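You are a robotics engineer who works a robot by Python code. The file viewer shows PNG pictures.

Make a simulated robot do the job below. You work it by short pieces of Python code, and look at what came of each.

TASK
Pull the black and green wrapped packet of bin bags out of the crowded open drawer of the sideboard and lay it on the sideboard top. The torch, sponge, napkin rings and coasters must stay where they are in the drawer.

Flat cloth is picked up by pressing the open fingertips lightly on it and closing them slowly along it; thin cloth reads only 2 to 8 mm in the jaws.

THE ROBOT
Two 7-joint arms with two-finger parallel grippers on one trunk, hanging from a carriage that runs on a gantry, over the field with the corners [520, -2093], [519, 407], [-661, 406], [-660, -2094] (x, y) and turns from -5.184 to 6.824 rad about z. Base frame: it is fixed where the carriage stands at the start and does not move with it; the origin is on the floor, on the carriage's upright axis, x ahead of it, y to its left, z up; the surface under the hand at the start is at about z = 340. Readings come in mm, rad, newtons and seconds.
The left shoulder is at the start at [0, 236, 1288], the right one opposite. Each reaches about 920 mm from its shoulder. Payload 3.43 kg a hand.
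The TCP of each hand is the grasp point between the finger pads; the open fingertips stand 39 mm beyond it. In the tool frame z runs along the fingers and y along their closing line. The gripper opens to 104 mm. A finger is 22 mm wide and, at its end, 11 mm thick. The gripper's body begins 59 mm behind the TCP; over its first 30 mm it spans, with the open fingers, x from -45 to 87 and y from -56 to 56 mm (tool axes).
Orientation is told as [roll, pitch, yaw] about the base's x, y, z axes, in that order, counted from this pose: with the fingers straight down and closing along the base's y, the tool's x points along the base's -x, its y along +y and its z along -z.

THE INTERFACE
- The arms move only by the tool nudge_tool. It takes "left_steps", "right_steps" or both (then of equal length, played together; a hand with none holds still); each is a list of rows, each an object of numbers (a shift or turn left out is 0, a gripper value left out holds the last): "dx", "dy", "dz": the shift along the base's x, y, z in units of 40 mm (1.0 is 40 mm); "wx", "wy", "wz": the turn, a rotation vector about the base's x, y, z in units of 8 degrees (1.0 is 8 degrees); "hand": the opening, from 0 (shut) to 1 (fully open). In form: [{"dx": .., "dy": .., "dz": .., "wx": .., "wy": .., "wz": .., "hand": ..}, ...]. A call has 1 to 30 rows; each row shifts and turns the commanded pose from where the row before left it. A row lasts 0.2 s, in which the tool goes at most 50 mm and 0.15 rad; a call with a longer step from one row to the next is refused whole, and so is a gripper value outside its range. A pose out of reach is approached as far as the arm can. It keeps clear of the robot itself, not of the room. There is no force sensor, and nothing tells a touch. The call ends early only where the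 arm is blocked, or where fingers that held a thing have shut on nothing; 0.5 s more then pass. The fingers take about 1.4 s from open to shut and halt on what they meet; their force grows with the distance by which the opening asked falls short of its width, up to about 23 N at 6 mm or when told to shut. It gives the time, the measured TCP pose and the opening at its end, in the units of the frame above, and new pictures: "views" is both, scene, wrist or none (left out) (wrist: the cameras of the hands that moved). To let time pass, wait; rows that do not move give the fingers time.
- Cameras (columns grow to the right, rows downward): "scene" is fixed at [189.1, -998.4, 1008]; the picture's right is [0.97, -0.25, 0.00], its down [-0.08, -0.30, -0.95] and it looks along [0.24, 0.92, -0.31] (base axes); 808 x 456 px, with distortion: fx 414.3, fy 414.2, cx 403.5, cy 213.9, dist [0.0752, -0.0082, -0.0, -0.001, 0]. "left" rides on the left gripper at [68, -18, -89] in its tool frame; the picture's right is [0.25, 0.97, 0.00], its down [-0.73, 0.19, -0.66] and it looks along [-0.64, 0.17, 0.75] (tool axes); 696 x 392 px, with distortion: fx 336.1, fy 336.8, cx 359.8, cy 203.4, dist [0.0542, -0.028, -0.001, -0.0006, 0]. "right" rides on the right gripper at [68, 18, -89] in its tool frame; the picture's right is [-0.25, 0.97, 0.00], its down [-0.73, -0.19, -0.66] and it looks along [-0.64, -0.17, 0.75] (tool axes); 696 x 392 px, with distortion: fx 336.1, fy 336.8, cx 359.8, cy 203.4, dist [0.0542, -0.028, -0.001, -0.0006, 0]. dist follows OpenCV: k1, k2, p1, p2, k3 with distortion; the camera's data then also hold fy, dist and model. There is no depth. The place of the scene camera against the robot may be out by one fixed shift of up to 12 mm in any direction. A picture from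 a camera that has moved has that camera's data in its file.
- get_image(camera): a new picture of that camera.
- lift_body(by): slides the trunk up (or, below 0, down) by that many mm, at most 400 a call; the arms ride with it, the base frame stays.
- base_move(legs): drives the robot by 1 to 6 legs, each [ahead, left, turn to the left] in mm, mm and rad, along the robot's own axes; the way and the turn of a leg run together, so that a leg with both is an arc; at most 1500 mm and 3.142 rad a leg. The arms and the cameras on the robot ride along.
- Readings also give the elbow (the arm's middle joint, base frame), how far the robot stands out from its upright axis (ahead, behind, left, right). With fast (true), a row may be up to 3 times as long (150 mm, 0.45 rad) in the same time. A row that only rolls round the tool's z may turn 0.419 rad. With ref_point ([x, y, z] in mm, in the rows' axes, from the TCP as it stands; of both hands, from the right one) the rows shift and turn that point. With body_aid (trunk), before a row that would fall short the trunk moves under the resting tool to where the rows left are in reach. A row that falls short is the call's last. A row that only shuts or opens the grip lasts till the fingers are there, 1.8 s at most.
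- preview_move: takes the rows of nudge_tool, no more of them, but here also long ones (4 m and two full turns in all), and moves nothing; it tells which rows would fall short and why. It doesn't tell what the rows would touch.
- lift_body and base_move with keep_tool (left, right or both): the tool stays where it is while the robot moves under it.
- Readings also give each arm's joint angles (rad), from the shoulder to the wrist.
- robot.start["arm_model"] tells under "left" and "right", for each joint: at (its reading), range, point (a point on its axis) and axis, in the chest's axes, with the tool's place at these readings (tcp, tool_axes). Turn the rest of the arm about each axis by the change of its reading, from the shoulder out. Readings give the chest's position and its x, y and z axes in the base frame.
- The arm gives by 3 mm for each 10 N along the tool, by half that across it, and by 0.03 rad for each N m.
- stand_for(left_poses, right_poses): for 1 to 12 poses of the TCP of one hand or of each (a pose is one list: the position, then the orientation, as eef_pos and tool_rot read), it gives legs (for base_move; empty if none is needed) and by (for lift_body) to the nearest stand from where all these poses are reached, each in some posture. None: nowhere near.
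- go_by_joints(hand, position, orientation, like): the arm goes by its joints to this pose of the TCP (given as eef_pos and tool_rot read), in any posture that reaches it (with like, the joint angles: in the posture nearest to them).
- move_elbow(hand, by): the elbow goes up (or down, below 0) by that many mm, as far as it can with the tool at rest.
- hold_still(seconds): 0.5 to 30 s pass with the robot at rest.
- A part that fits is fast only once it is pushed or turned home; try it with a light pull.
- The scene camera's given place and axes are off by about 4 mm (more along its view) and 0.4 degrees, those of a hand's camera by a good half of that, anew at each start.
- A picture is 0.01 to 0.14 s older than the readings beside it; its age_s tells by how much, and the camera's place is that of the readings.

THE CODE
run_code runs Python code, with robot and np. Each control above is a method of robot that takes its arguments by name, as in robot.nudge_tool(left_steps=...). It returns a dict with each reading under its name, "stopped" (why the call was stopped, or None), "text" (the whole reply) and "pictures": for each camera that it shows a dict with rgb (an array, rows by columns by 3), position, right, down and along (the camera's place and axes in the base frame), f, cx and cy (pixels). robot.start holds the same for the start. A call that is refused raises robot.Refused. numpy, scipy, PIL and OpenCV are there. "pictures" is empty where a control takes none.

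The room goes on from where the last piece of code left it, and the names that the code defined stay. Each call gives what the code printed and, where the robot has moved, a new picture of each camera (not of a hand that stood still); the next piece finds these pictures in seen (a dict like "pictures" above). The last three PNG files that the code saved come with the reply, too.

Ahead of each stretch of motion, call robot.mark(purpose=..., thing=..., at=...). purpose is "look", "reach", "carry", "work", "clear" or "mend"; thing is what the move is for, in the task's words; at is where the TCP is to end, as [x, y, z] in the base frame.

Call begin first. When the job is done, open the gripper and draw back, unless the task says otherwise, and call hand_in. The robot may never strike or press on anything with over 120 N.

Request:
begin()

```text
The code runs in /workdir/runs/start0.
t: 0.0
left_eef_pos: [476.5, 12.0, 999.2]
left_tool_rot: [0.0, 0.001, 0.001]
left_grip_width: 104.1
left_joint angles: [-0.44, 0.129, 0.853, 1.079, 1.847, 2.861, 2.286]
left_elbow: [159.5, 160.2, 1066.6]
right_eef_pos: [289.5, -280.3, 1008.4]
right_tool_rot: [0.001, -0.001, -0.001]
right_grip_width: 103.8
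right_joint angles: [0.154, -1.122, 1.457, 1.726, 1.847, 2.861, 1.695]
right_elbow: [-56.3, -229.3, 1077.7]
trunk travel left (down, up): [-302.0, 338.0]
robot x, y, heading: [0.3, 1.5, -0.002]
stands out: [540.0, 221.0, 330.0, 347.0]
chest position: [-0.3, 0.2, 1289.6]
chest axes: [[1.0, 0.0, 0.0], [0.0, 1.0, 0.0], [0.0, 0.0, 1.0]]
at 0 s; pictures: scene, right, left
```

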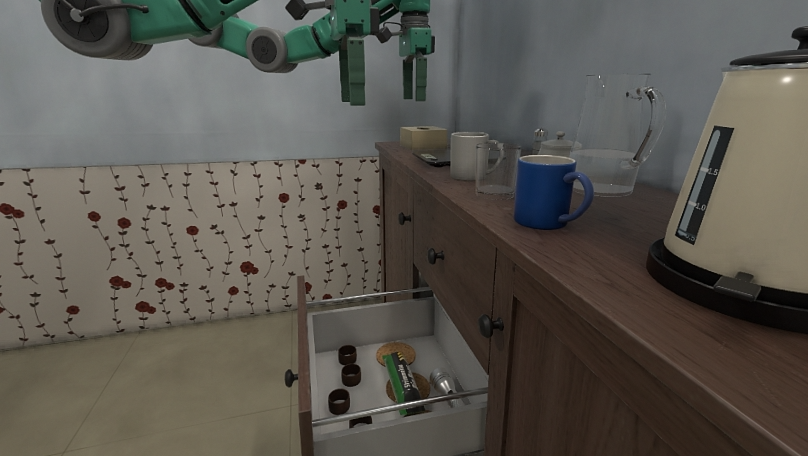

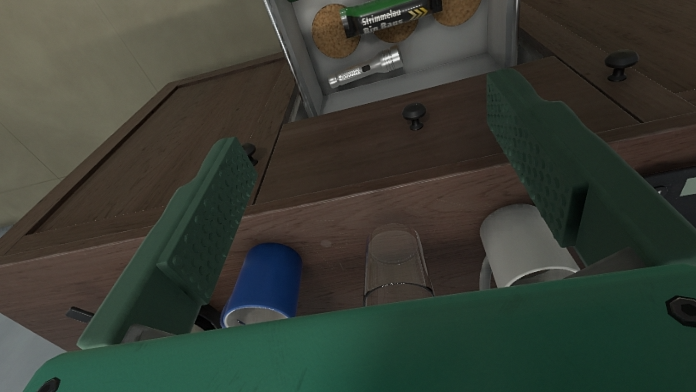

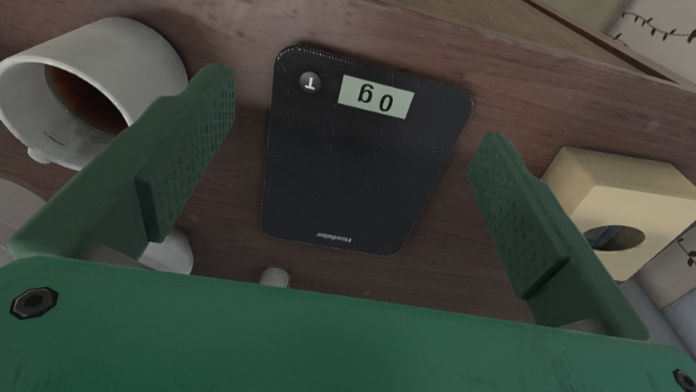

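```python
import cv2
from PIL import Image
S=robot.start
print(S.keys())
for k,v in S['pictures'].items():
    print(k,{a:b for a,b in v.items() if a!='rgb'})
print(S['arm_model'])
def crop(p,box,s,name):
    im=Image.fromarray(p['rgb']).crop(box)
    im=im.resize((int(im.width*s),int(im.height*s)),Image.BICUBIC); im.save(name)
P0=S['pictures']
crop(P0['scene'],(280,260,520,456),5,'a.png')
crop(P0['right'],(260,0,540,130),4,'b.png')
crop(P0['scene'],(360,60,808,340),3,'c.png')
```

```text
dict_keys(['stopped', 'text', 't', 'left_eef_pos', 'left_tool_rot', 'left_grip_width', 'left_joint angles', 'left_elbow', 'right_eef_pos', 'right_tool_rot', 'right_grip_width', 'right_joint angles', 'right_elbow', 'trunk travel left (down, up)', 'robot x, y, heading', 'stands out', 'chest position', 'chest axes', 'pictures', 'arm_model'])
scene {'position': array([ 189.1, -998.4, 1008. ]), 'right': array([ 0.9685, -0.2492,  0.    ]), 'down': array([-0.0761, -0.2958, -0.9522]), 'along': array([ 0.2373,  0.9222, -0.3054]), 'f': 414.3, 'cx': 403.5, 'cy': 213.9, 'fy': 414.2, 'dist': array([ 0.0752, -0.0082, -0.    , -0.001 ,  0.    ]), 'model': 'radial', 'age_s': 0.039}
right {'position': array([ 222.2, -264.6, 1096.2]), 'right': array([0.2529, 0.9675, 0.    ]), 'down': array([ 0.7291, -0.1906,  0.6573]), 'along': array([ 0.6359, -0.1662, -0.7536]), 'f': 336.1, 'cx': 359.8, 'cy': 203.4, 'fy': 336.8, 'dist': array([ 0.0542, -0.028 , -0.001 , -0.0006,  0.    ]), 'model': 'radial', 'age_s': 0.05}
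left {'position': array([ 408.9,   -5.7, 1089. ]), 'right': array([-0.2535,  0.9673,  0.    ]), 'down': array([0.73  , 0.1913, 0.6561]), 'along': array([ 0.6346,  0.1664, -0.7547]), 'f': 336.1, 'cx': 359.8, 'cy': 203.4, 'fy': 336.8, 'dist': array([ 0.0542, -0.028 , -0.001 , -0.0006,  0.    ]), 'model': 'radial', 'age_s': 0.052}
{'left': {'at': [-0.43947, 0.12915, 0.85277, 1.07826, 1.84691, 2.8599, 2.28638], 'range': [[-1.8675, 1.8675], [-1.15192, 2.16421], [-0.45379, 1.65806], [0.03491, 2.56563], [-2.86234, 2.86234], [-2.86234, 2.86234], [-3.00197, 3.00197]], 'point': [[0.0, 235.9, 102.8], [0.0, 235.9, 0.0], [18.9, 227.0, -160.3], [159.4, 161.0, -218.9], [271.6, 108.2, -195.4], [476.2, 12.0, -75.0], [476.2, 12.0, -145.0]], 'axis': [[0.0, 0.0, 1.0], [-0.4255, -0.9049, 0.0], [-0.4255, -0.9049, 0.0], [-0.4255, -0.9049, 0.0], [-0.7987, 0.3756, -0.4701], [-0.6535, 0.5682, 0.5002], [0.0, 0.0, 1.0]], 'slides': [False, False, False, False, False, False, False], 'tcp': [476.2, 12.0, -289.5], 'tool_axes': [[-1.0, 0.0001, 0.0], [0.0001, 1.0, 0.0], [0.0, 0.0, -1.0]]}, 'right': {'at': [0.15307, -1.1226, 1.45648, 1.72648, 1.84708, 2.86007, 1.69384], 'range': [[-1.8675, 1.8675], [-1.15192, 2.16421], [-0.45379, 1.65806], [0.03491, 2.56563], [-2.86234, 2.86234], [-2.86234, 2.86234], [-3.00197, 3.00197]], 'point': [[0.0, -235.9, 102.8], [0.0, -235.9, 0.0], [-144.0, -213.7, -70.1], [-56.6, -227.2, -210.5], [65.9, -246.1, -187.0], [289.3, -280.6, -66.5], [289.3, -280.5, -136.5]], 'axis': [[0.0, 0.0, -1.0], [-0.1525, -0.9883, 0.0], [-0.1525, -0.9883, 0.0], [-0.1525, -0.9883, 0.0], [0.8722, -0.1346, 0.4703], [0.8595, 0.1064, -0.5], [0.0002, 0.0001, -1.0]], 'slides': [False, False, False, False, False, False, False], 'tcp': [289.3, -280.5, -281.0], 'tool_axes': [[-1.0, 0.0, -0.0002], [0.0, 1.0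, 0.0001], [0.0002, 0.0001, -1.0]]}}
at 0 s; pictures: a.png, b.png, c.png
```

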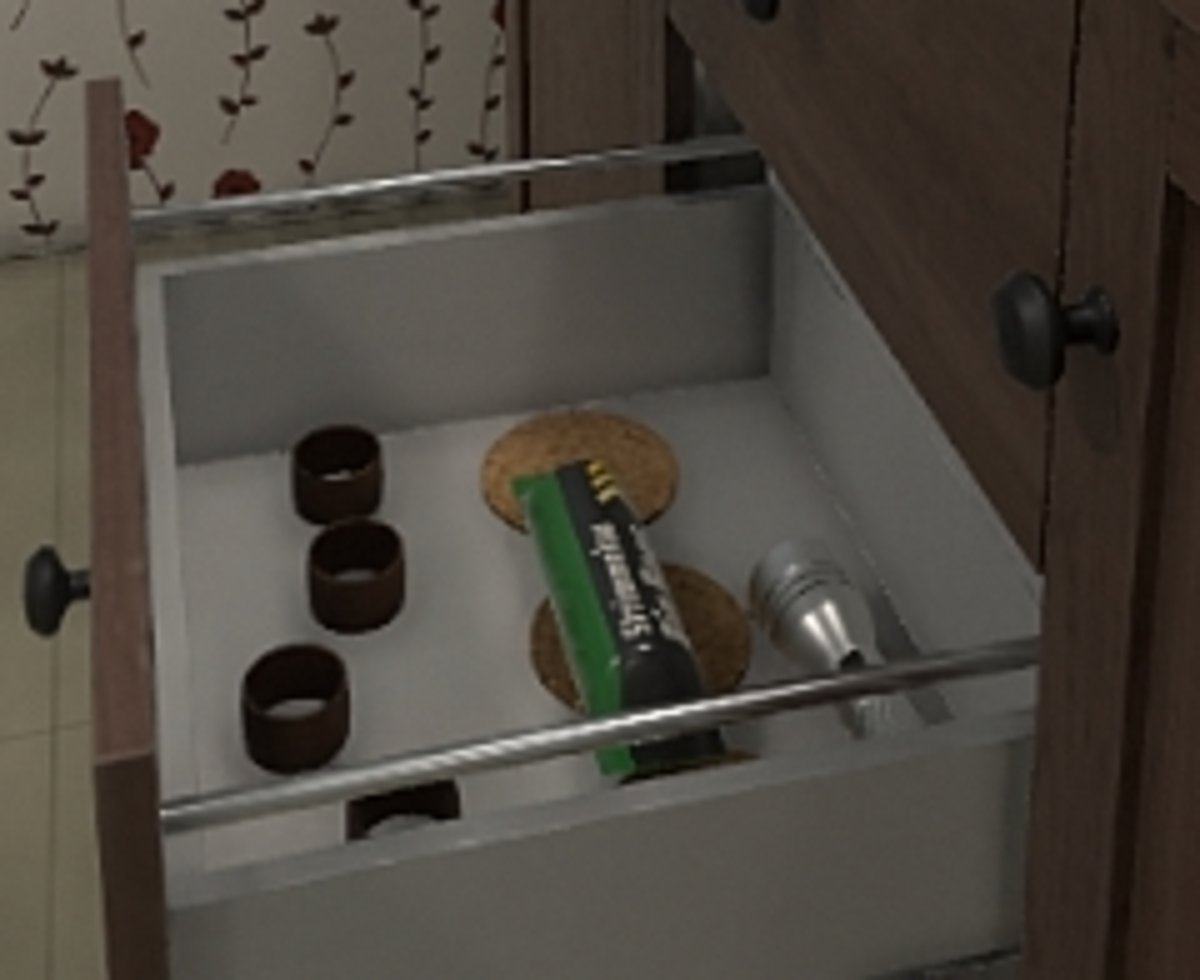

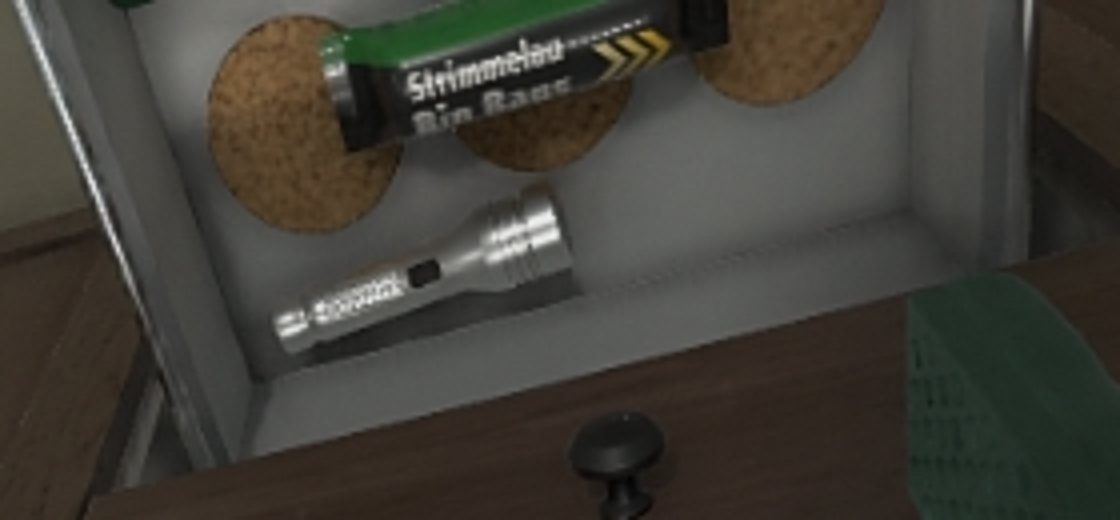

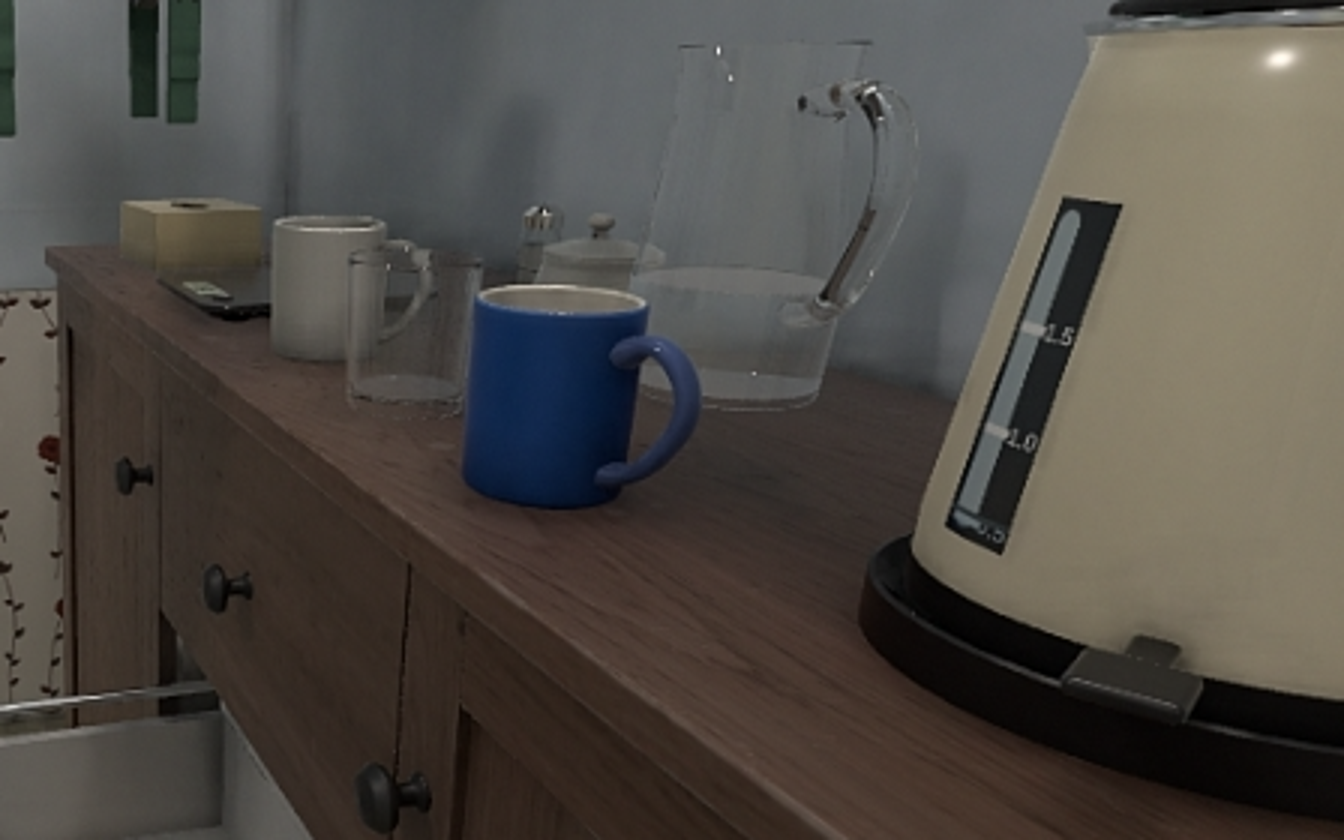

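```python
def K(p): return np.array([[p['f'],0,p['cx']],[0,p.get('fy',p['f']),p['cy']],[0,0,1.]])
def Rm(p): return np.array([p['right'],p['down'],p['along']]).T
def ray(p,uv):
    n=cv2.undistortPoints(np.array([[uv]],float),K(p),np.array(p['dist'],float))[0,0]
    d=Rm(p)@np.array([n[0],n[1],1]); return np.array(p['position'],float),d/np.linalg.norm(d)
def tri(*obs):
    A=np.zeros((3,3));b=np.zeros(3);rs=[]
    for p,uv in obs:
        o,d=ray(p,uv);M=np.eye(3)-np.outer(d,d);A+=M;b+=M@o;rs.append((o,M))
    x=np.linalg.solve(A,b)
    return x.round(1),[round(float(np.linalg.norm(M@(x-o))),1) for o,M in rs]
def onpl(p,uv,val,ax=2):
    o,d=ray(p,uv);return (o+d*(val-o[ax])/d[ax]).round(1)
def proj(p,X):
    X=np.atleast_2d(np.array(X,float));c=(X-p['position'])@Rm(p)
    return cv2.projectPoints(c,np.zeros(3),np.zeros(3),K(p),np.array(p['dist'],float))[0][:,0]
def un(box,s): return lambda x,y:(box[0]+(x+.5)/s-.5,box[1]+(y+.5)/s-.5)
A=un((280,260),5);B=un((260,0),4);C=un((360,60),3)
sc,rc,lc=P0['scene'],P0['right'],P0['left']
print('torch button',tri((sc,A(851,660)),(rc,B(424,272))))
print('knob',tri((sc,C(213,588)),(rc,B(617,443))))
print('S',tri((sc,A(635,635)),(rc,B(415,88))))
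print('u',tri((sc,A(603,528)),(rc,B(555,48))))
print('chev',tri((sc,A(600,480)),(rc,B(635,52))))
print('near end corner',tri((sc,A(725,752)),(rc,B(347,152))))
print('near end corner green',tri((sc,A(603,775)),(rc,B(320,38))))
print('floor far back corner',tri((sc,A(772,375)),(rc,B(912,212))))
print('knob2',tri((sc,C(124,475)),(rc,(621,59))))
crop(P0['right'],(180,150,696,340),2.6,'a.png')
crop(P0['left'],(0,0,696,300),2,'b.png')
```

```text
torch button (array([ 466.9, -316.2,  380.3]), [1.1, 1.1])
knob (array([ 441.8, -245.5,  663.5]), [0.9, 0.9])
S (array([ 378.4, -298.9,  397.4]), [2.5, 2.5])
u (array([ 379.8, -233.4,  399.8]), [1.3, 1.3])
chev (array([ 389. , -198.4,  398.6]), [3.3, 3.3])
near end corner (array([ 404.5, -340. ,  369.3]), [1.7, 1.7])
near end corner green (array([ 354.1, -338.7,  368.7]), [1.9, 1.9])
floor far back corner (array([517. , -62.3, 343.5]), [0.6, 0.6])
knob2 (array([441.5,   7.3, 664.3]), [0.5, 0.5])
at 0 s; pictures: a.png, b.png
```

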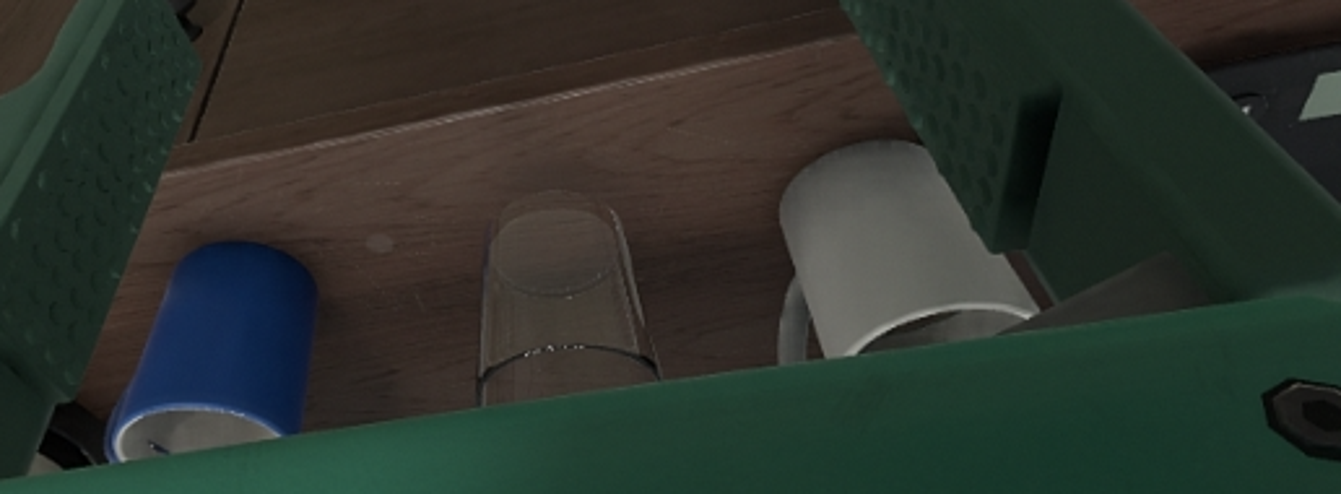

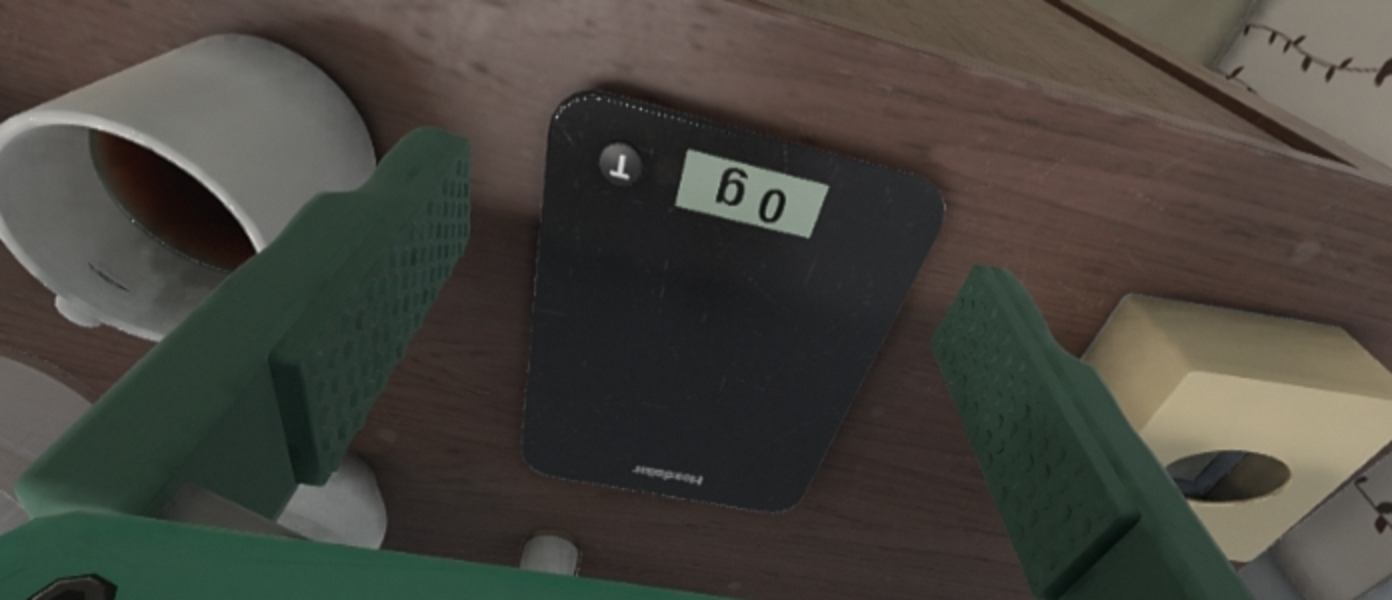

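```python
D=un((180,150),2.6);E=un((0,0),2)
def plane(p,a,b):
    o,d1=ray(p,a);_,d2=ray(p,b);n=np.cross(d1,d2);n/=np.linalg.norm(n);return n,n@o
def line_at(pl1,pl2,y):
    M=np.array([pl1[0],pl2[0],[0,1,0]]);return np.linalg.solve(M,[pl1[1],pl2[1],y]).round(1)
p1=plane(rc,D(170,175),D(850,35)); p2=plane(sc,C(48,250),C(895,835))
for y in(-600,-300,0):print(line_at(p1,p2,y))
print('T',tri((lc,E(620,165)),(rc,D(1247,105))))
print('disp',tri((lc,E(686,150)),(rc,D(1318,73))),tri((lc,E(676,207)),(rc,D(1299,120))))
print('disp c',tri((lc,E(750,193)),(sc,C(207,290))))
def ortho(p,z,xr,yr,res,name,grid=50):
    xs=np.arange(xr[1],xr[0],-res);ys=np.arange(yr[1],yr[0],-res)
    X,Y=np.meshgrid(xs,ys,indexing='ij');pts=np.stack([X.ravel(),Y.ravel(),np.full(X.size,z)],1)
    c=(pts-p['position'])@Rm(p)
    uv=proj(p,pts); bad=(c[:,2]<=1)|(np.hypot(c[:,0],c[:,1])>1.5*c[:,2]);uv[bad]=-10
    uv=uv.reshape(X.shape+(2,)).astype(np.float32)
    im=cv2.remap(p['rgb'],uv[...,0],uv[...,1],cv2.INTER_CUBIC)
    im=(255*(im/255.)**0.7).astype(np.uint8)
    ov=im.copy()
    for x in range(int(np.ceil(xr[0]/grid))*grid,int(xr[1]),grid):
        r=int((xr[1]-x)/res);cv2.line(ov,(0,r),(im.shape[1],r),(255,255,0),1);cv2.putText(im,str(x),(2,r-2),0,.4,(0,255,255));cv2.putText(ov,str(x),(2,r-2),0,.4,(0,255,255))
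    for y in range(int(np.ceil(yr[0]/grid))*grid,int(yr[1]),grid):
        c_=int((yr[1]-y)/res);cv2.line(ov,(c_,0),(c_,im.shape[0]),(255,255,0),1);cv2.putText(im,str(y),(c_+2,12),0,.4,(0,255,255));cv2.putText(ov,str(y),(c_+2,12),0,.4,(0,255,255))
    im=cv2.addWeighted(im,.75,ov,.25,0)
    Image.fromarray(im).save(name)
```

```text
[ 442.4 -600.   820.5]
[ 444.3 -300.   816.8]
[446.1   0.  813. ]
T (array([522.5, -17.7, 814.7]), [0.7, 0.7])
disp (array([511.7,   6.3, 813. ]), [0.9, 0.9]) (array([536.6,   7.3, 812.9]), [1.2, 1.2])
disp c (array([521.5,  35.8, 818.4]), [2.1, 2.1])
at 0 s; pictures: none, as the robot has not moved
```

```python
p3=plane(lc,E(745,5),E(1385,190))
for y in(-600,-300,0):print(line_at(p1,p3,y),line_at(p2,p3,y))
ortho(sc,803,(380,950),(-1000,400),1.1,'a.png')
ortho(rc,803,(380,950),(-1000,400),1.1,'b.png')
ortho(lc,803,(380,950),(-1000,400),1.1,'c.png')
```

```text
[ 462.5 -600.   795.2] [ 460.4 -600.   807.5]
[ 461.  -300.   795.7] [ 459.3 -300.   805.9]
[459.5   0.  796.2] [458.1   0.  804.3]
at 0 s; pictures: a.png, b.png, c.png
```

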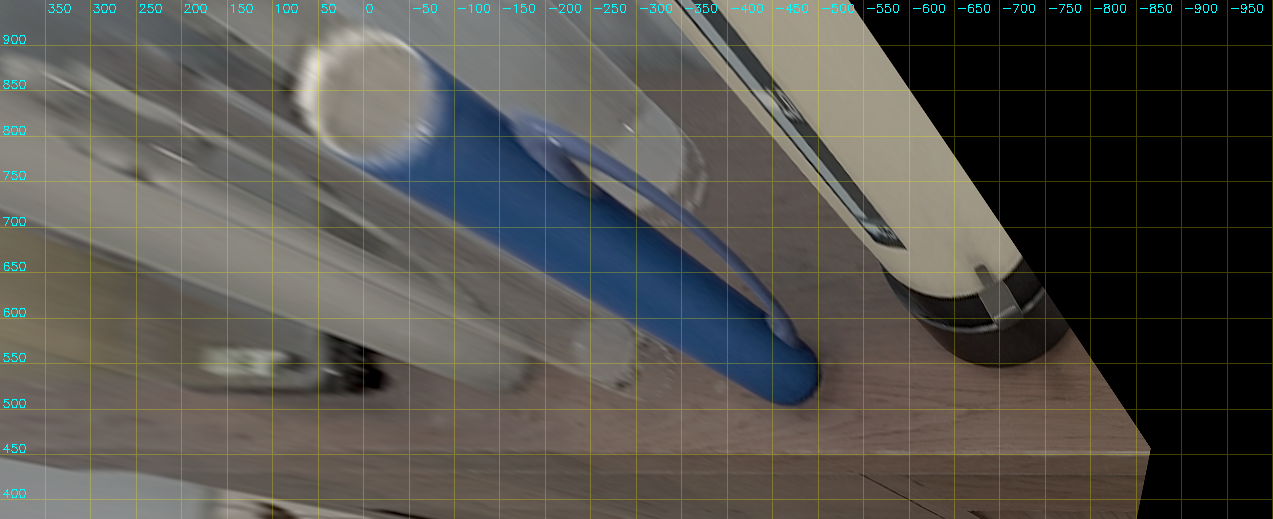

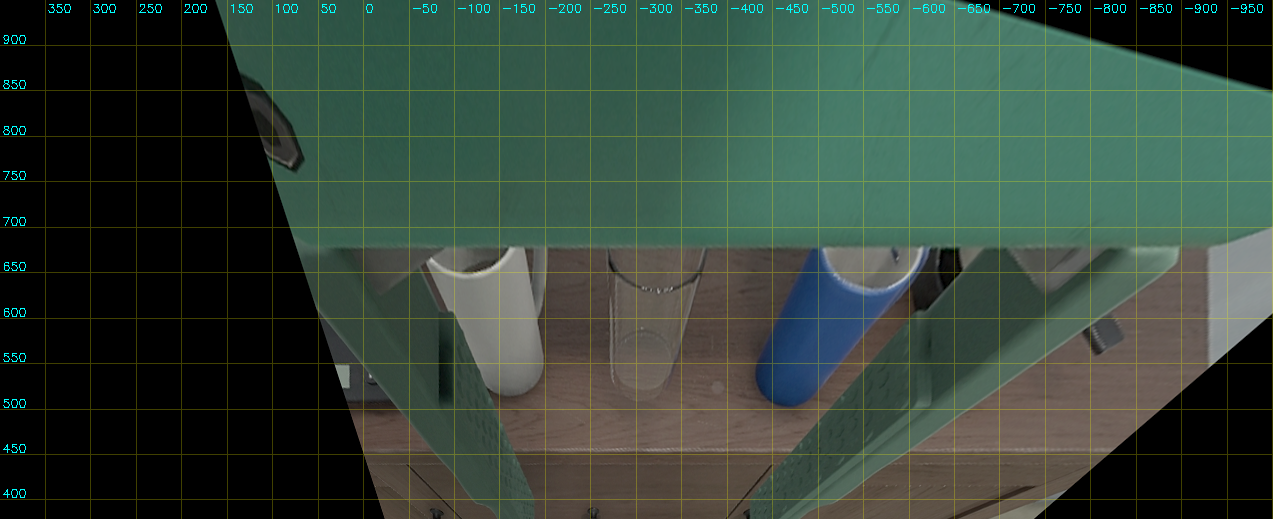

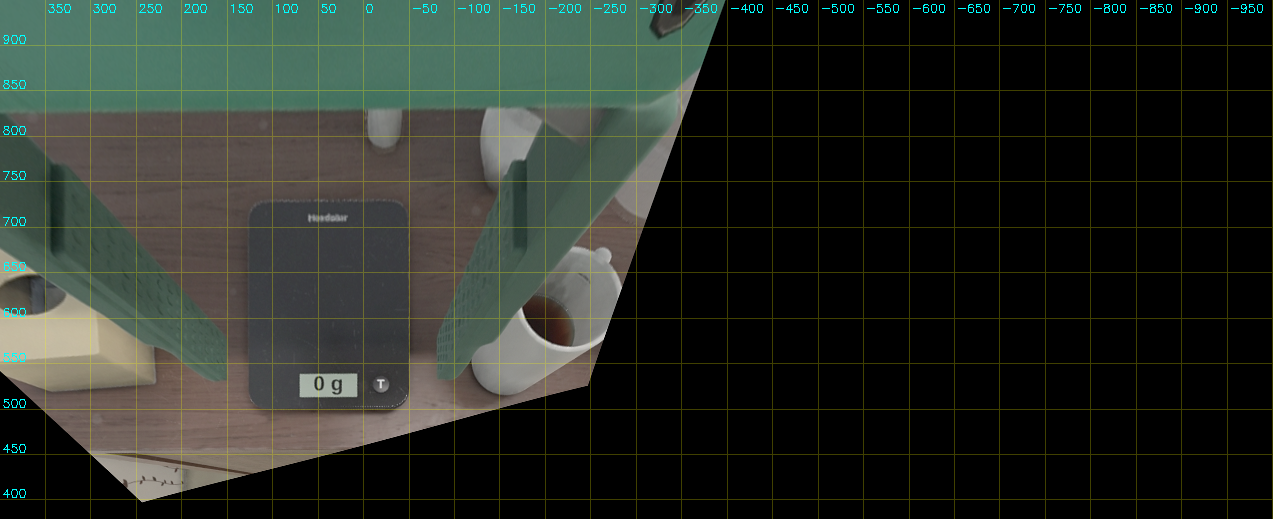

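```python
print('side wall',onpl(sc,(2,350),0),onpl(sc,(295,311),0))
print('top far-left corner',onpl(sc,C(48,248),802), 'back edge',onpl(sc,C(840,368),802),onpl(sc,C(950,400),802))
print('tissue top front near corner',tri((sc,C(156,213)),(lc,E(1186,372))))
t=tri((sc,C(156,213)),(lc,E(1186,372)))[0]
print('tissue back near',onpl(lc,E(1240,562),t[2]),onpl(sc,C(262,208),t[1],1), 'front far',onpl(lc,E(1390,400),t[2]))
print('drawer front top',onpl(sc,A(90,82),-40,1),onpl(sc,A(97,765),-455,1))
print('wall far top',onpl(sc,A(165,275),-62,1),onpl(sc,A(770,185),-62,1),'rail',onpl(sc,A(135,220),-58,1))
print('knob',tri((sc,C(206,588)),(rc,B(617,435))))
ortho(sc,345,(150,560),(-520,0),0.55,'a.png')
ortho(rc,345,(150,560),(-520,0),0.55,'b.png')
crop(sc,(0,0,480,130),3,'c.png')
```

```text
side wall [-933.1  780.1    0. ] [128.8 759.3   0. ]
top far-left corner [459.6 444.5 802. ] back edge [ 877.7 -290.7  802. ] [ 875.3 -379.6  802. ]
tissue top front near corner (array([530. , 226.8, 864.2]), [0.1, 0.1])
tissue back near [633.8 343.4 864.2] [642.8 226.8 865.9] front far [521.4 320.9 864.2]
drawer front top [168.9 -40.  552.7] [ 165.  -455.   523.7]
wall far top [197.7 -62.  454.5] [513.  -62.  459.7] rail [185.3 -58.  484.7]
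knob (array([ 437.6, -245.1,  664.2]), [1.7, 1.7])
at 0 s; pictures: a.png, b.png, c.png
```

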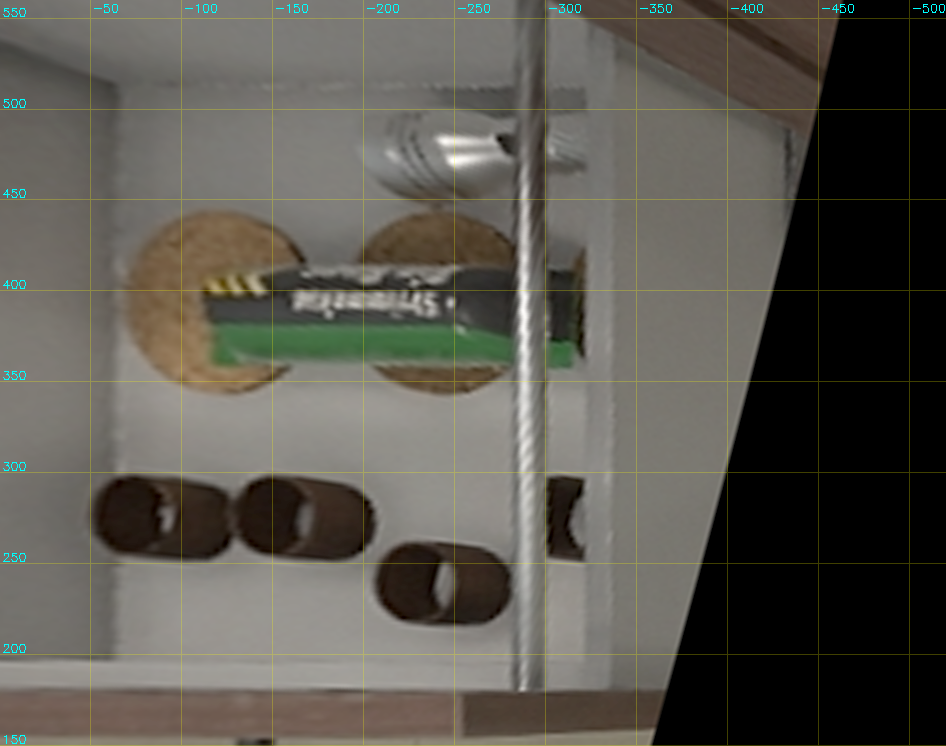

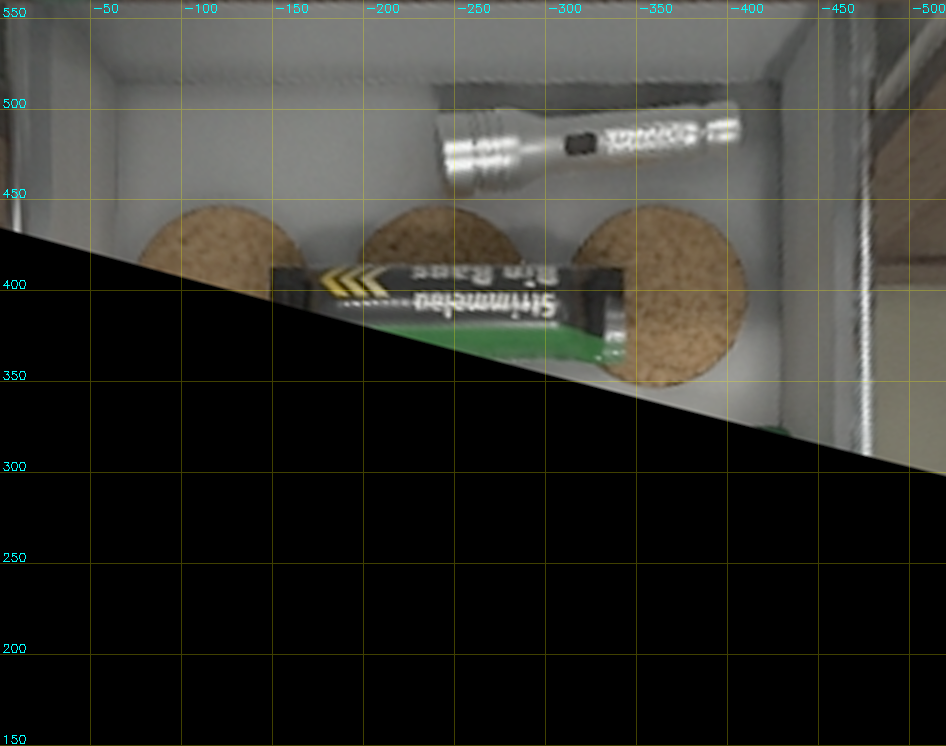

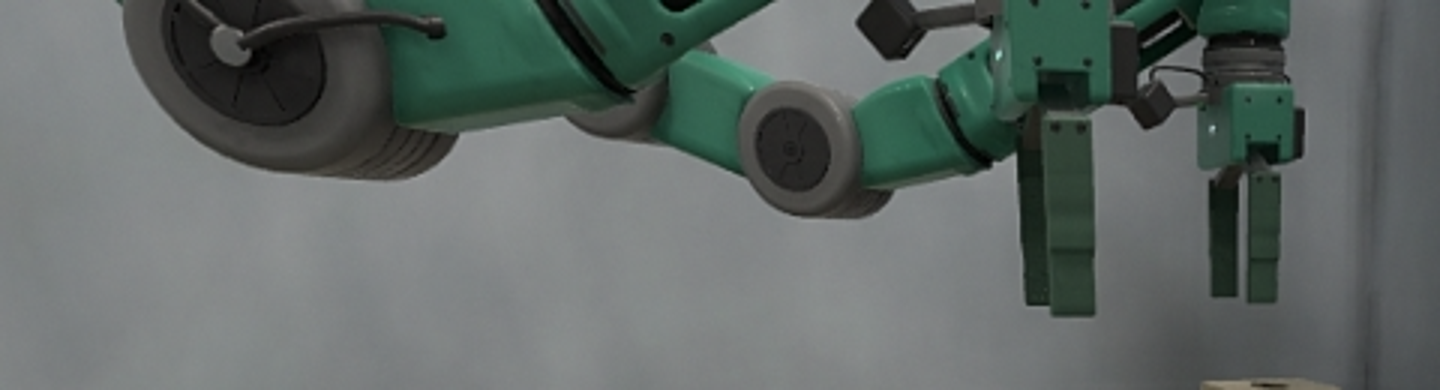

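```python
from scipy.spatial.transform import Rotation as Ro
print(robot.stand_for(right_poses=[[381,-246,394,0,0,1.571],[320,-246,560,0,0,1.571]])['text'])
print(robot.stand_for(right_poses=[[760,260,850,0,0,1.571],[760,260,980,0,0,1.571]])['text'])
print(robot.preview_move(right_steps=[dict(dx=20/40,dy=34/40,dz=-300/40,wz=90/8),dict(dx=71/40,dz=-100/40),dict(dz=-64/40)])['text'])
print(robot.preview_move(left_steps=[dict(dz=150/40)])['text'])
```

```text
legs: []
by: -300.0
legs: [[225.0, 225.0, 0.0], [0.0, 0.0, 0.262]]
by: -100.0
every row is in reach
left hand would fall short: row 1 (row 1: joint 3, 6 at its end (1 is at the shoulder); short by 7.0 mm and 0.0 rad; the last pose is in reach with the trunk moved by 50.0 mm; with body_aid the robot looks for a place from which the rows are in reach)
at 0 s; pictures: scene
```

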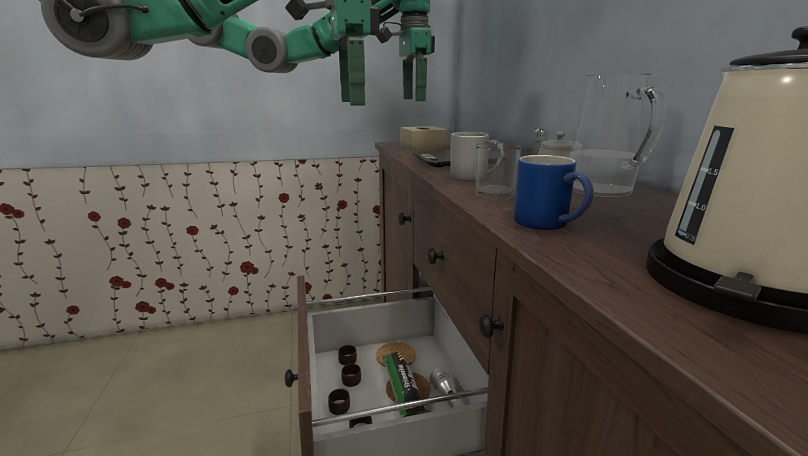

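```python
print(robot.preview_move(right_steps=[dict(dx=20/40,dy=34/40,dz=-300/40,wz=90/8),dict(dx=71/40,dz=-250/40),dict(dz=-64/40)])['text'])
from scipy.optimize import least_squares
AM=S['arm_model']
def fk(h,q):
    m=AM[h];R=np.eye(3);t=np.zeros(3);pts=[]
    for i in range(7):
        p=np.array(m['point'][i]);a=np.array(m['axis'][i]);a=a/np.linalg.norm(a)
        pts.append(R@p+t)
        Ri=Ro.from_rotvec(a*(q[i]-m['at'][i])).as_matrix()
        t=t+R@(p-Ri@p);R=R@Ri
    return R@np.array(m['tcp'])+t,R@np.array(m['tool_axes']).T,np.array(pts)
R0=np.diag([-1.,1,-1])
def toolR(rpy): return Ro.from_euler('xyz',rpy).as_matrix()@R0
def ik(h,pos,rpy,chest,q0=None,head=0):
    m=AM[h];lo,hi=np.array(m['range']).T
    q0=np.clip(np.array(m['at'] if q0 is None else q0),lo+1e-3,hi-1e-3)
    Rz=Ro.from_euler('z',head).as_matrix()
    P=Rz.T@(np.array(pos)-chest);RR=Rz.T@toolR(rpy)
    def f(q):
        p,R,_=fk(h,q);return np.r_[p-P,300*Ro.from_matrix(R@RR.T).as_rotvec(),0.3*(q-q0)]
    r=least_squares(f,q0,bounds=(lo,hi));return r.x,np.linalg.norm(r.fun[:6]),fk(h,r.x)[2]@Rz.T+chest
for dz in(-100,-130,-160,-200,-300):
    q,e,pts=ik('right',[381,-246,394],[0,0,1.571],np.array([0,0,1289.6+dz]))
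    print(dz,q.round(2),round(e,1),pts[[2,3,4,5]].round().tolist())
```

```text
right hand would fall short: row 2, 3 (row 2: joint 5 at its end (1 is at the shoulder); short by 39.0 mm and 0.0 rad; the last pose is in reach with the trunk moved by -150.0 mm; with body_aid the robot looks for a place from which the rows are in reach)
-100 [ 0.02  0.38 -0.23  0.71  2.86  1.    1.29] 3.2 [[60.0, -237.0, 1039.0], [121.0, -238.0, 885.0], [187.0, -240.0, 778.0], [381.0, -244.0, 610.0]]
-130 [0.03 0.05 0.28 0.62 2.84 1.11 1.24] 0.0 [[8.0, -236.0, 998.0], [96.0, -238.0, 858.0], [173.0, -240.0, 757.0], [381.0, -246.0, 609.0]]
-160 [ 0.03 -0.09  0.42  0.72  2.8   1.24  1.2 ] 0.0 [[-15.0, -236.0, 969.0], [73.0, -238.0, 828.0], [159.0, -240.0, 735.0], [381.0, -246.0, 609.0]]
-200 [ 0.03 -0.23  0.56  0.84  2.75  1.38  1.15] 0.0 [[-38.0, -235.0, 932.0], [50.0, -237.0, 791.0], [146.0, -240.0, 709.0], [381.0, -246.0, 609.0]]
-300 [ 0.03 -0.48  0.82  1.07  2.63  1.69  1.03] 0.0 [[-74.0, -234.0, 846.0], [16.0, -236.0, 706.0], [128.0, -239.0, 650.0], [381.0, -246.0, 609.0]]
at 0 s; pictures: scene
```

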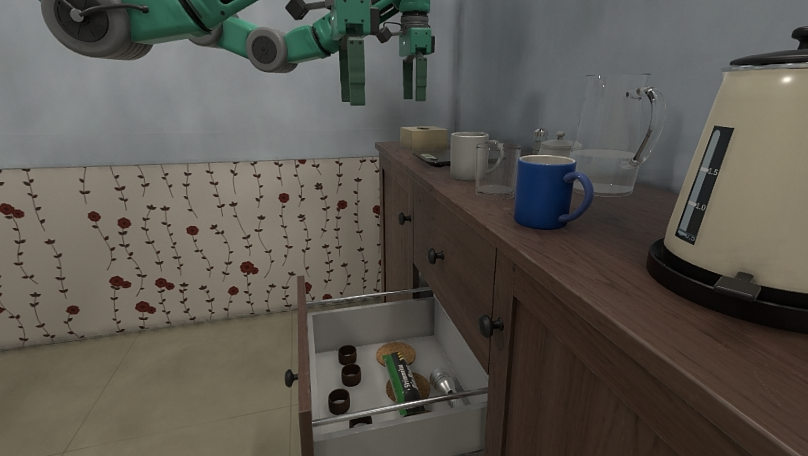

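```python
ch=np.array([0,0,1289.6-135])
q=None
for P in([295,-275,800],[310,-260,650],[325,-250,540],[345,-246,490],[381,-246,445],[381,-246,394]):
    q,e,pts=ik('right',P,[0,0,1.571],ch,q);print(P,q.round(2),round(e,1),pts[3].round())
q,e,pts=ik('left',S['left_eef_pos'],[0,0,0],ch);print(q.round(2),e,pts.round())
print(robot.preview_move(left_steps=[dict(dz=135/40)])['text'])
print(robot.preview_move(right_steps=[dict(dx=35/40,dy=34/40,dz=-333/40,wz=90/8),dict(dx=56/40,dz=-95/40),dict(dz=-51/40)])['text'])
```

```text
[295, -275, 800] [ 0.13 -1.15  1.39  1.63  2.25  2.38  0.54] 0.0 [ -73. -226.  940.]
[310, -260, 650] [ 0.08 -0.92  1.08  1.41  2.53  1.91  0.88] 0.0 [ -65. -231.  902.]
[325, -250, 540] [ 0.04 -0.67  0.86  1.16  2.66  1.6   1.05] 0.0 [ -33. -235.  876.]
[345, -246, 490] [ 0.03 -0.48  0.73  0.98  2.72  1.46  1.12] 0.0 [   2. -236.  864.]
[381, -246, 445] [ 0.03 -0.2   0.56  0.76  2.77  1.32  1.17] 0.0 [  59. -237.  858.]
[381, -246, 394] [0.03 0.01 0.37 0.58 2.84 1.12 1.24] 0.0 [  95. -238.  856.]
[-0.44  0.17  1.63  0.25  1.84  2.86  2.28] 0.0012922285238218818 [[   0.  236. 1257.]
 [   0.  236. 1155.]
 [  25.  224.  995.]
 [ 160.  161. 1070.]
 [ 272.  108. 1093.]
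 [ 476.   12. 1214.]
 [ 477.   12. 1144.]]
every row is in reach
every row is in reach
at 0 s; pictures: scene
```

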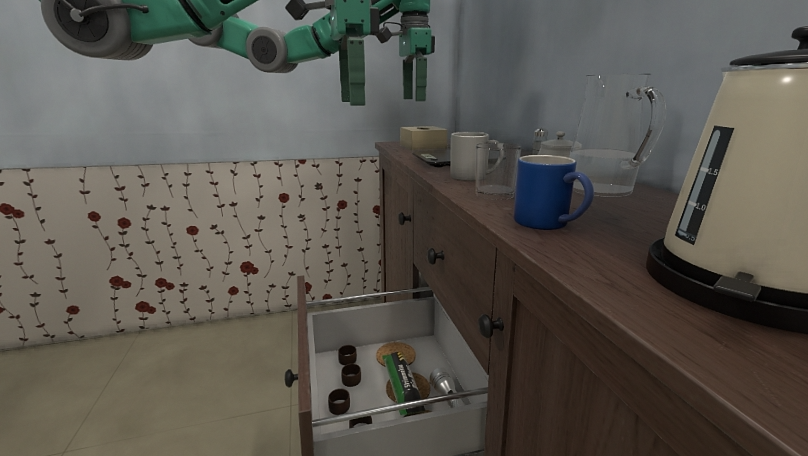

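```python
from scipy.interpolate import PchipInterpolator
def rows(p0,wps,n,rot=(0,0,0),hand=None,ramp=0.25,rot_end=1.0):
    P=np.array([p0]+list(wps),float);s=np.r_[0,np.cumsum(np.linalg.norm(np.diff(P,axis=0),axis=1))];s/=s[-1]
    f=PchipInterpolator(s,P,axis=0)
    tt=(np.arange(n)+.5)/n;v=np.minimum(1,np.minimum(tt,1-tt)/ramp);u=np.r_[0,np.cumsum(v)/v.sum()]
    X=f(np.clip(u,0,1));ur=np.clip(u/rot_end,0,1);out=[]
    for i in range(n):
        d=(X[i+1]-X[i])/40;w=np.array(rot)*(ur[i+1]-ur[i])/8
        r=dict(dx=float(d[0]),dy=float(d[1]),dz=float(d[2]),wx=float(w[0]),wy=float(w[1]),wz=float(w[2]))
        if hand is not None:r['hand']=hand
        out.append(r)
    return out
robot.mark(purpose='reach',thing='packet of bin bags',at=[381,-246,394])
r=robot.lift_body(by=-135,keep_tool='left');print(r['text'])
if not r['stopped']:
    st=rows(r['right_eef_pos'],[[312,-258,660],[340,-246,510]],15,rot=(0,0,90),hand=0.82)
    pv=robot.preview_move(right_steps=st)['text'];print(pv)
    if 'every row' in pv:
        r=robot.nudge_tool(right_steps=st);print(r['text'])
```

```text
t: 2.1
left_eef_pos: [475.6, 12.0, 1000.2]
left_tool_rot: [0.0, 0.001, 0.001]
left_grip_width: 104.1
left_joint angles: [-0.44, 0.108, 0.934, 1.016, 1.852, 2.855, 2.292]
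left_elbow: [159.0, 161.1, 1069.1]
right_eef_pos: [289.5, -280.6, 985.3]
right_tool_rot: [0.001, -0.001, -0.001]
right_grip_width: 103.8
right_joint angles: [0.154, -1.047, 1.339, 1.766, 1.854, 2.854, 1.698]
right_elbow: [-58.7, -228.6, 1055.7]
right hand out of reach, approached as far as the arm can: row 1
trunk travel left (down, up): [-294.0, 346.0]
robot x, y, heading: [0.3, 1.5, -0.002]
stands out: [540.0, 217.0, 330.0, 347.0]
chest position: [-0.4, 0.9, 1280.7]
chest axes: [[1.0, 0.0, 0.0], [0.0, 1.0, 0.0], [0.0, 0.0, 1.0]]
every row is in reach
t: 5.6
left_eef_pos: [475.6, 12.0, 1000.1]
left_tool_rot: [0.0, 0.001, 0.001]
left_grip_width: 104.1
left_joint angles: [-0.44, 0.108, 0.934, 1.016, 1.852, 2.854, 2.292]
left_elbow: [159.0, 161.1, 1069.1]
right_eef_pos: [339.8, -246.3, 509.6]
right_tool_rot: [-0.002, -0.001, 1.57]
right_grip_width: 84.6
right_joint angles: [0.03, -0.045, 0.145, 0.89, 2.826, 1.159, 1.225]
right_elbow: [47.6, -238.1, 965.0]
right joints allow a turn about the tool's z of: [1.745, -4.189]
trunk travel left (down, up): [-294.0, 346.0]
robot x, y, heading: [0.3, 1.5, -0.002]
stands out: [540.0, 94.0, 330.0, 342.0]
chest position: [-0.4, 0.9, 1280.7]
chest axes: [[1.0, 0.0, 0.0], [0.0, 1.0, 0.0], [0.0, 0.0, 1.0]]
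at 6 s; pictures: scene, right
```

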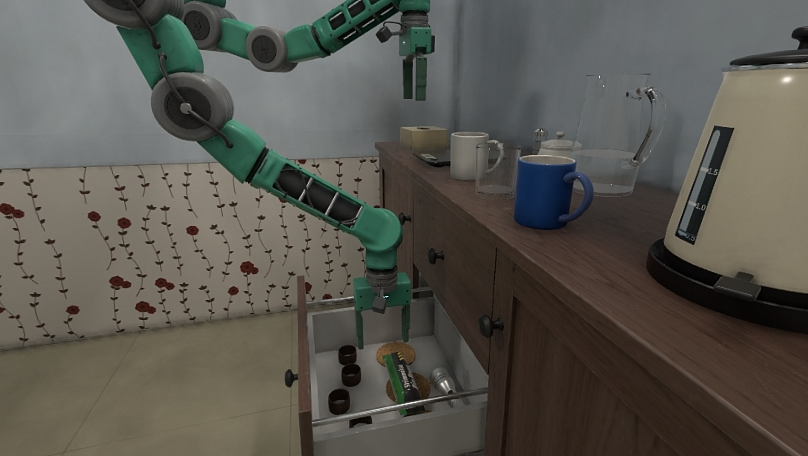

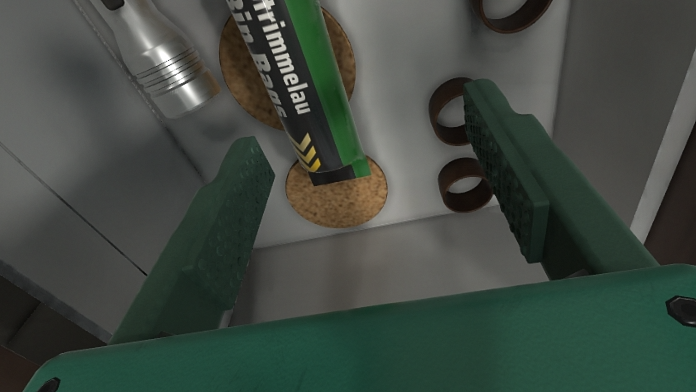

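```python
r1=seen['right'];s1=seen['scene']
crop(r1,(180,0,420,240),4,'a.png')
crop(s1,(330,180,470,380),5,'b.png')
ortho(r1,372,(200,520),(-340,-60),0.35,'c.png',grid=20)
print(onpl(s1,(403,228),-246,1),onpl(s1,(412,290),-260,1),onpl(s1,(428,256),-246,1),onpl(s1,(398,275),-246,1))
```

```text
[ 381.7 -246.   729.4] [ 397.2 -260.   597.3] [ 435.  -246.   663.2] [ 371.1 -246.   627.8]
at 6 s; pictures: a.png, b.png, c.png
```

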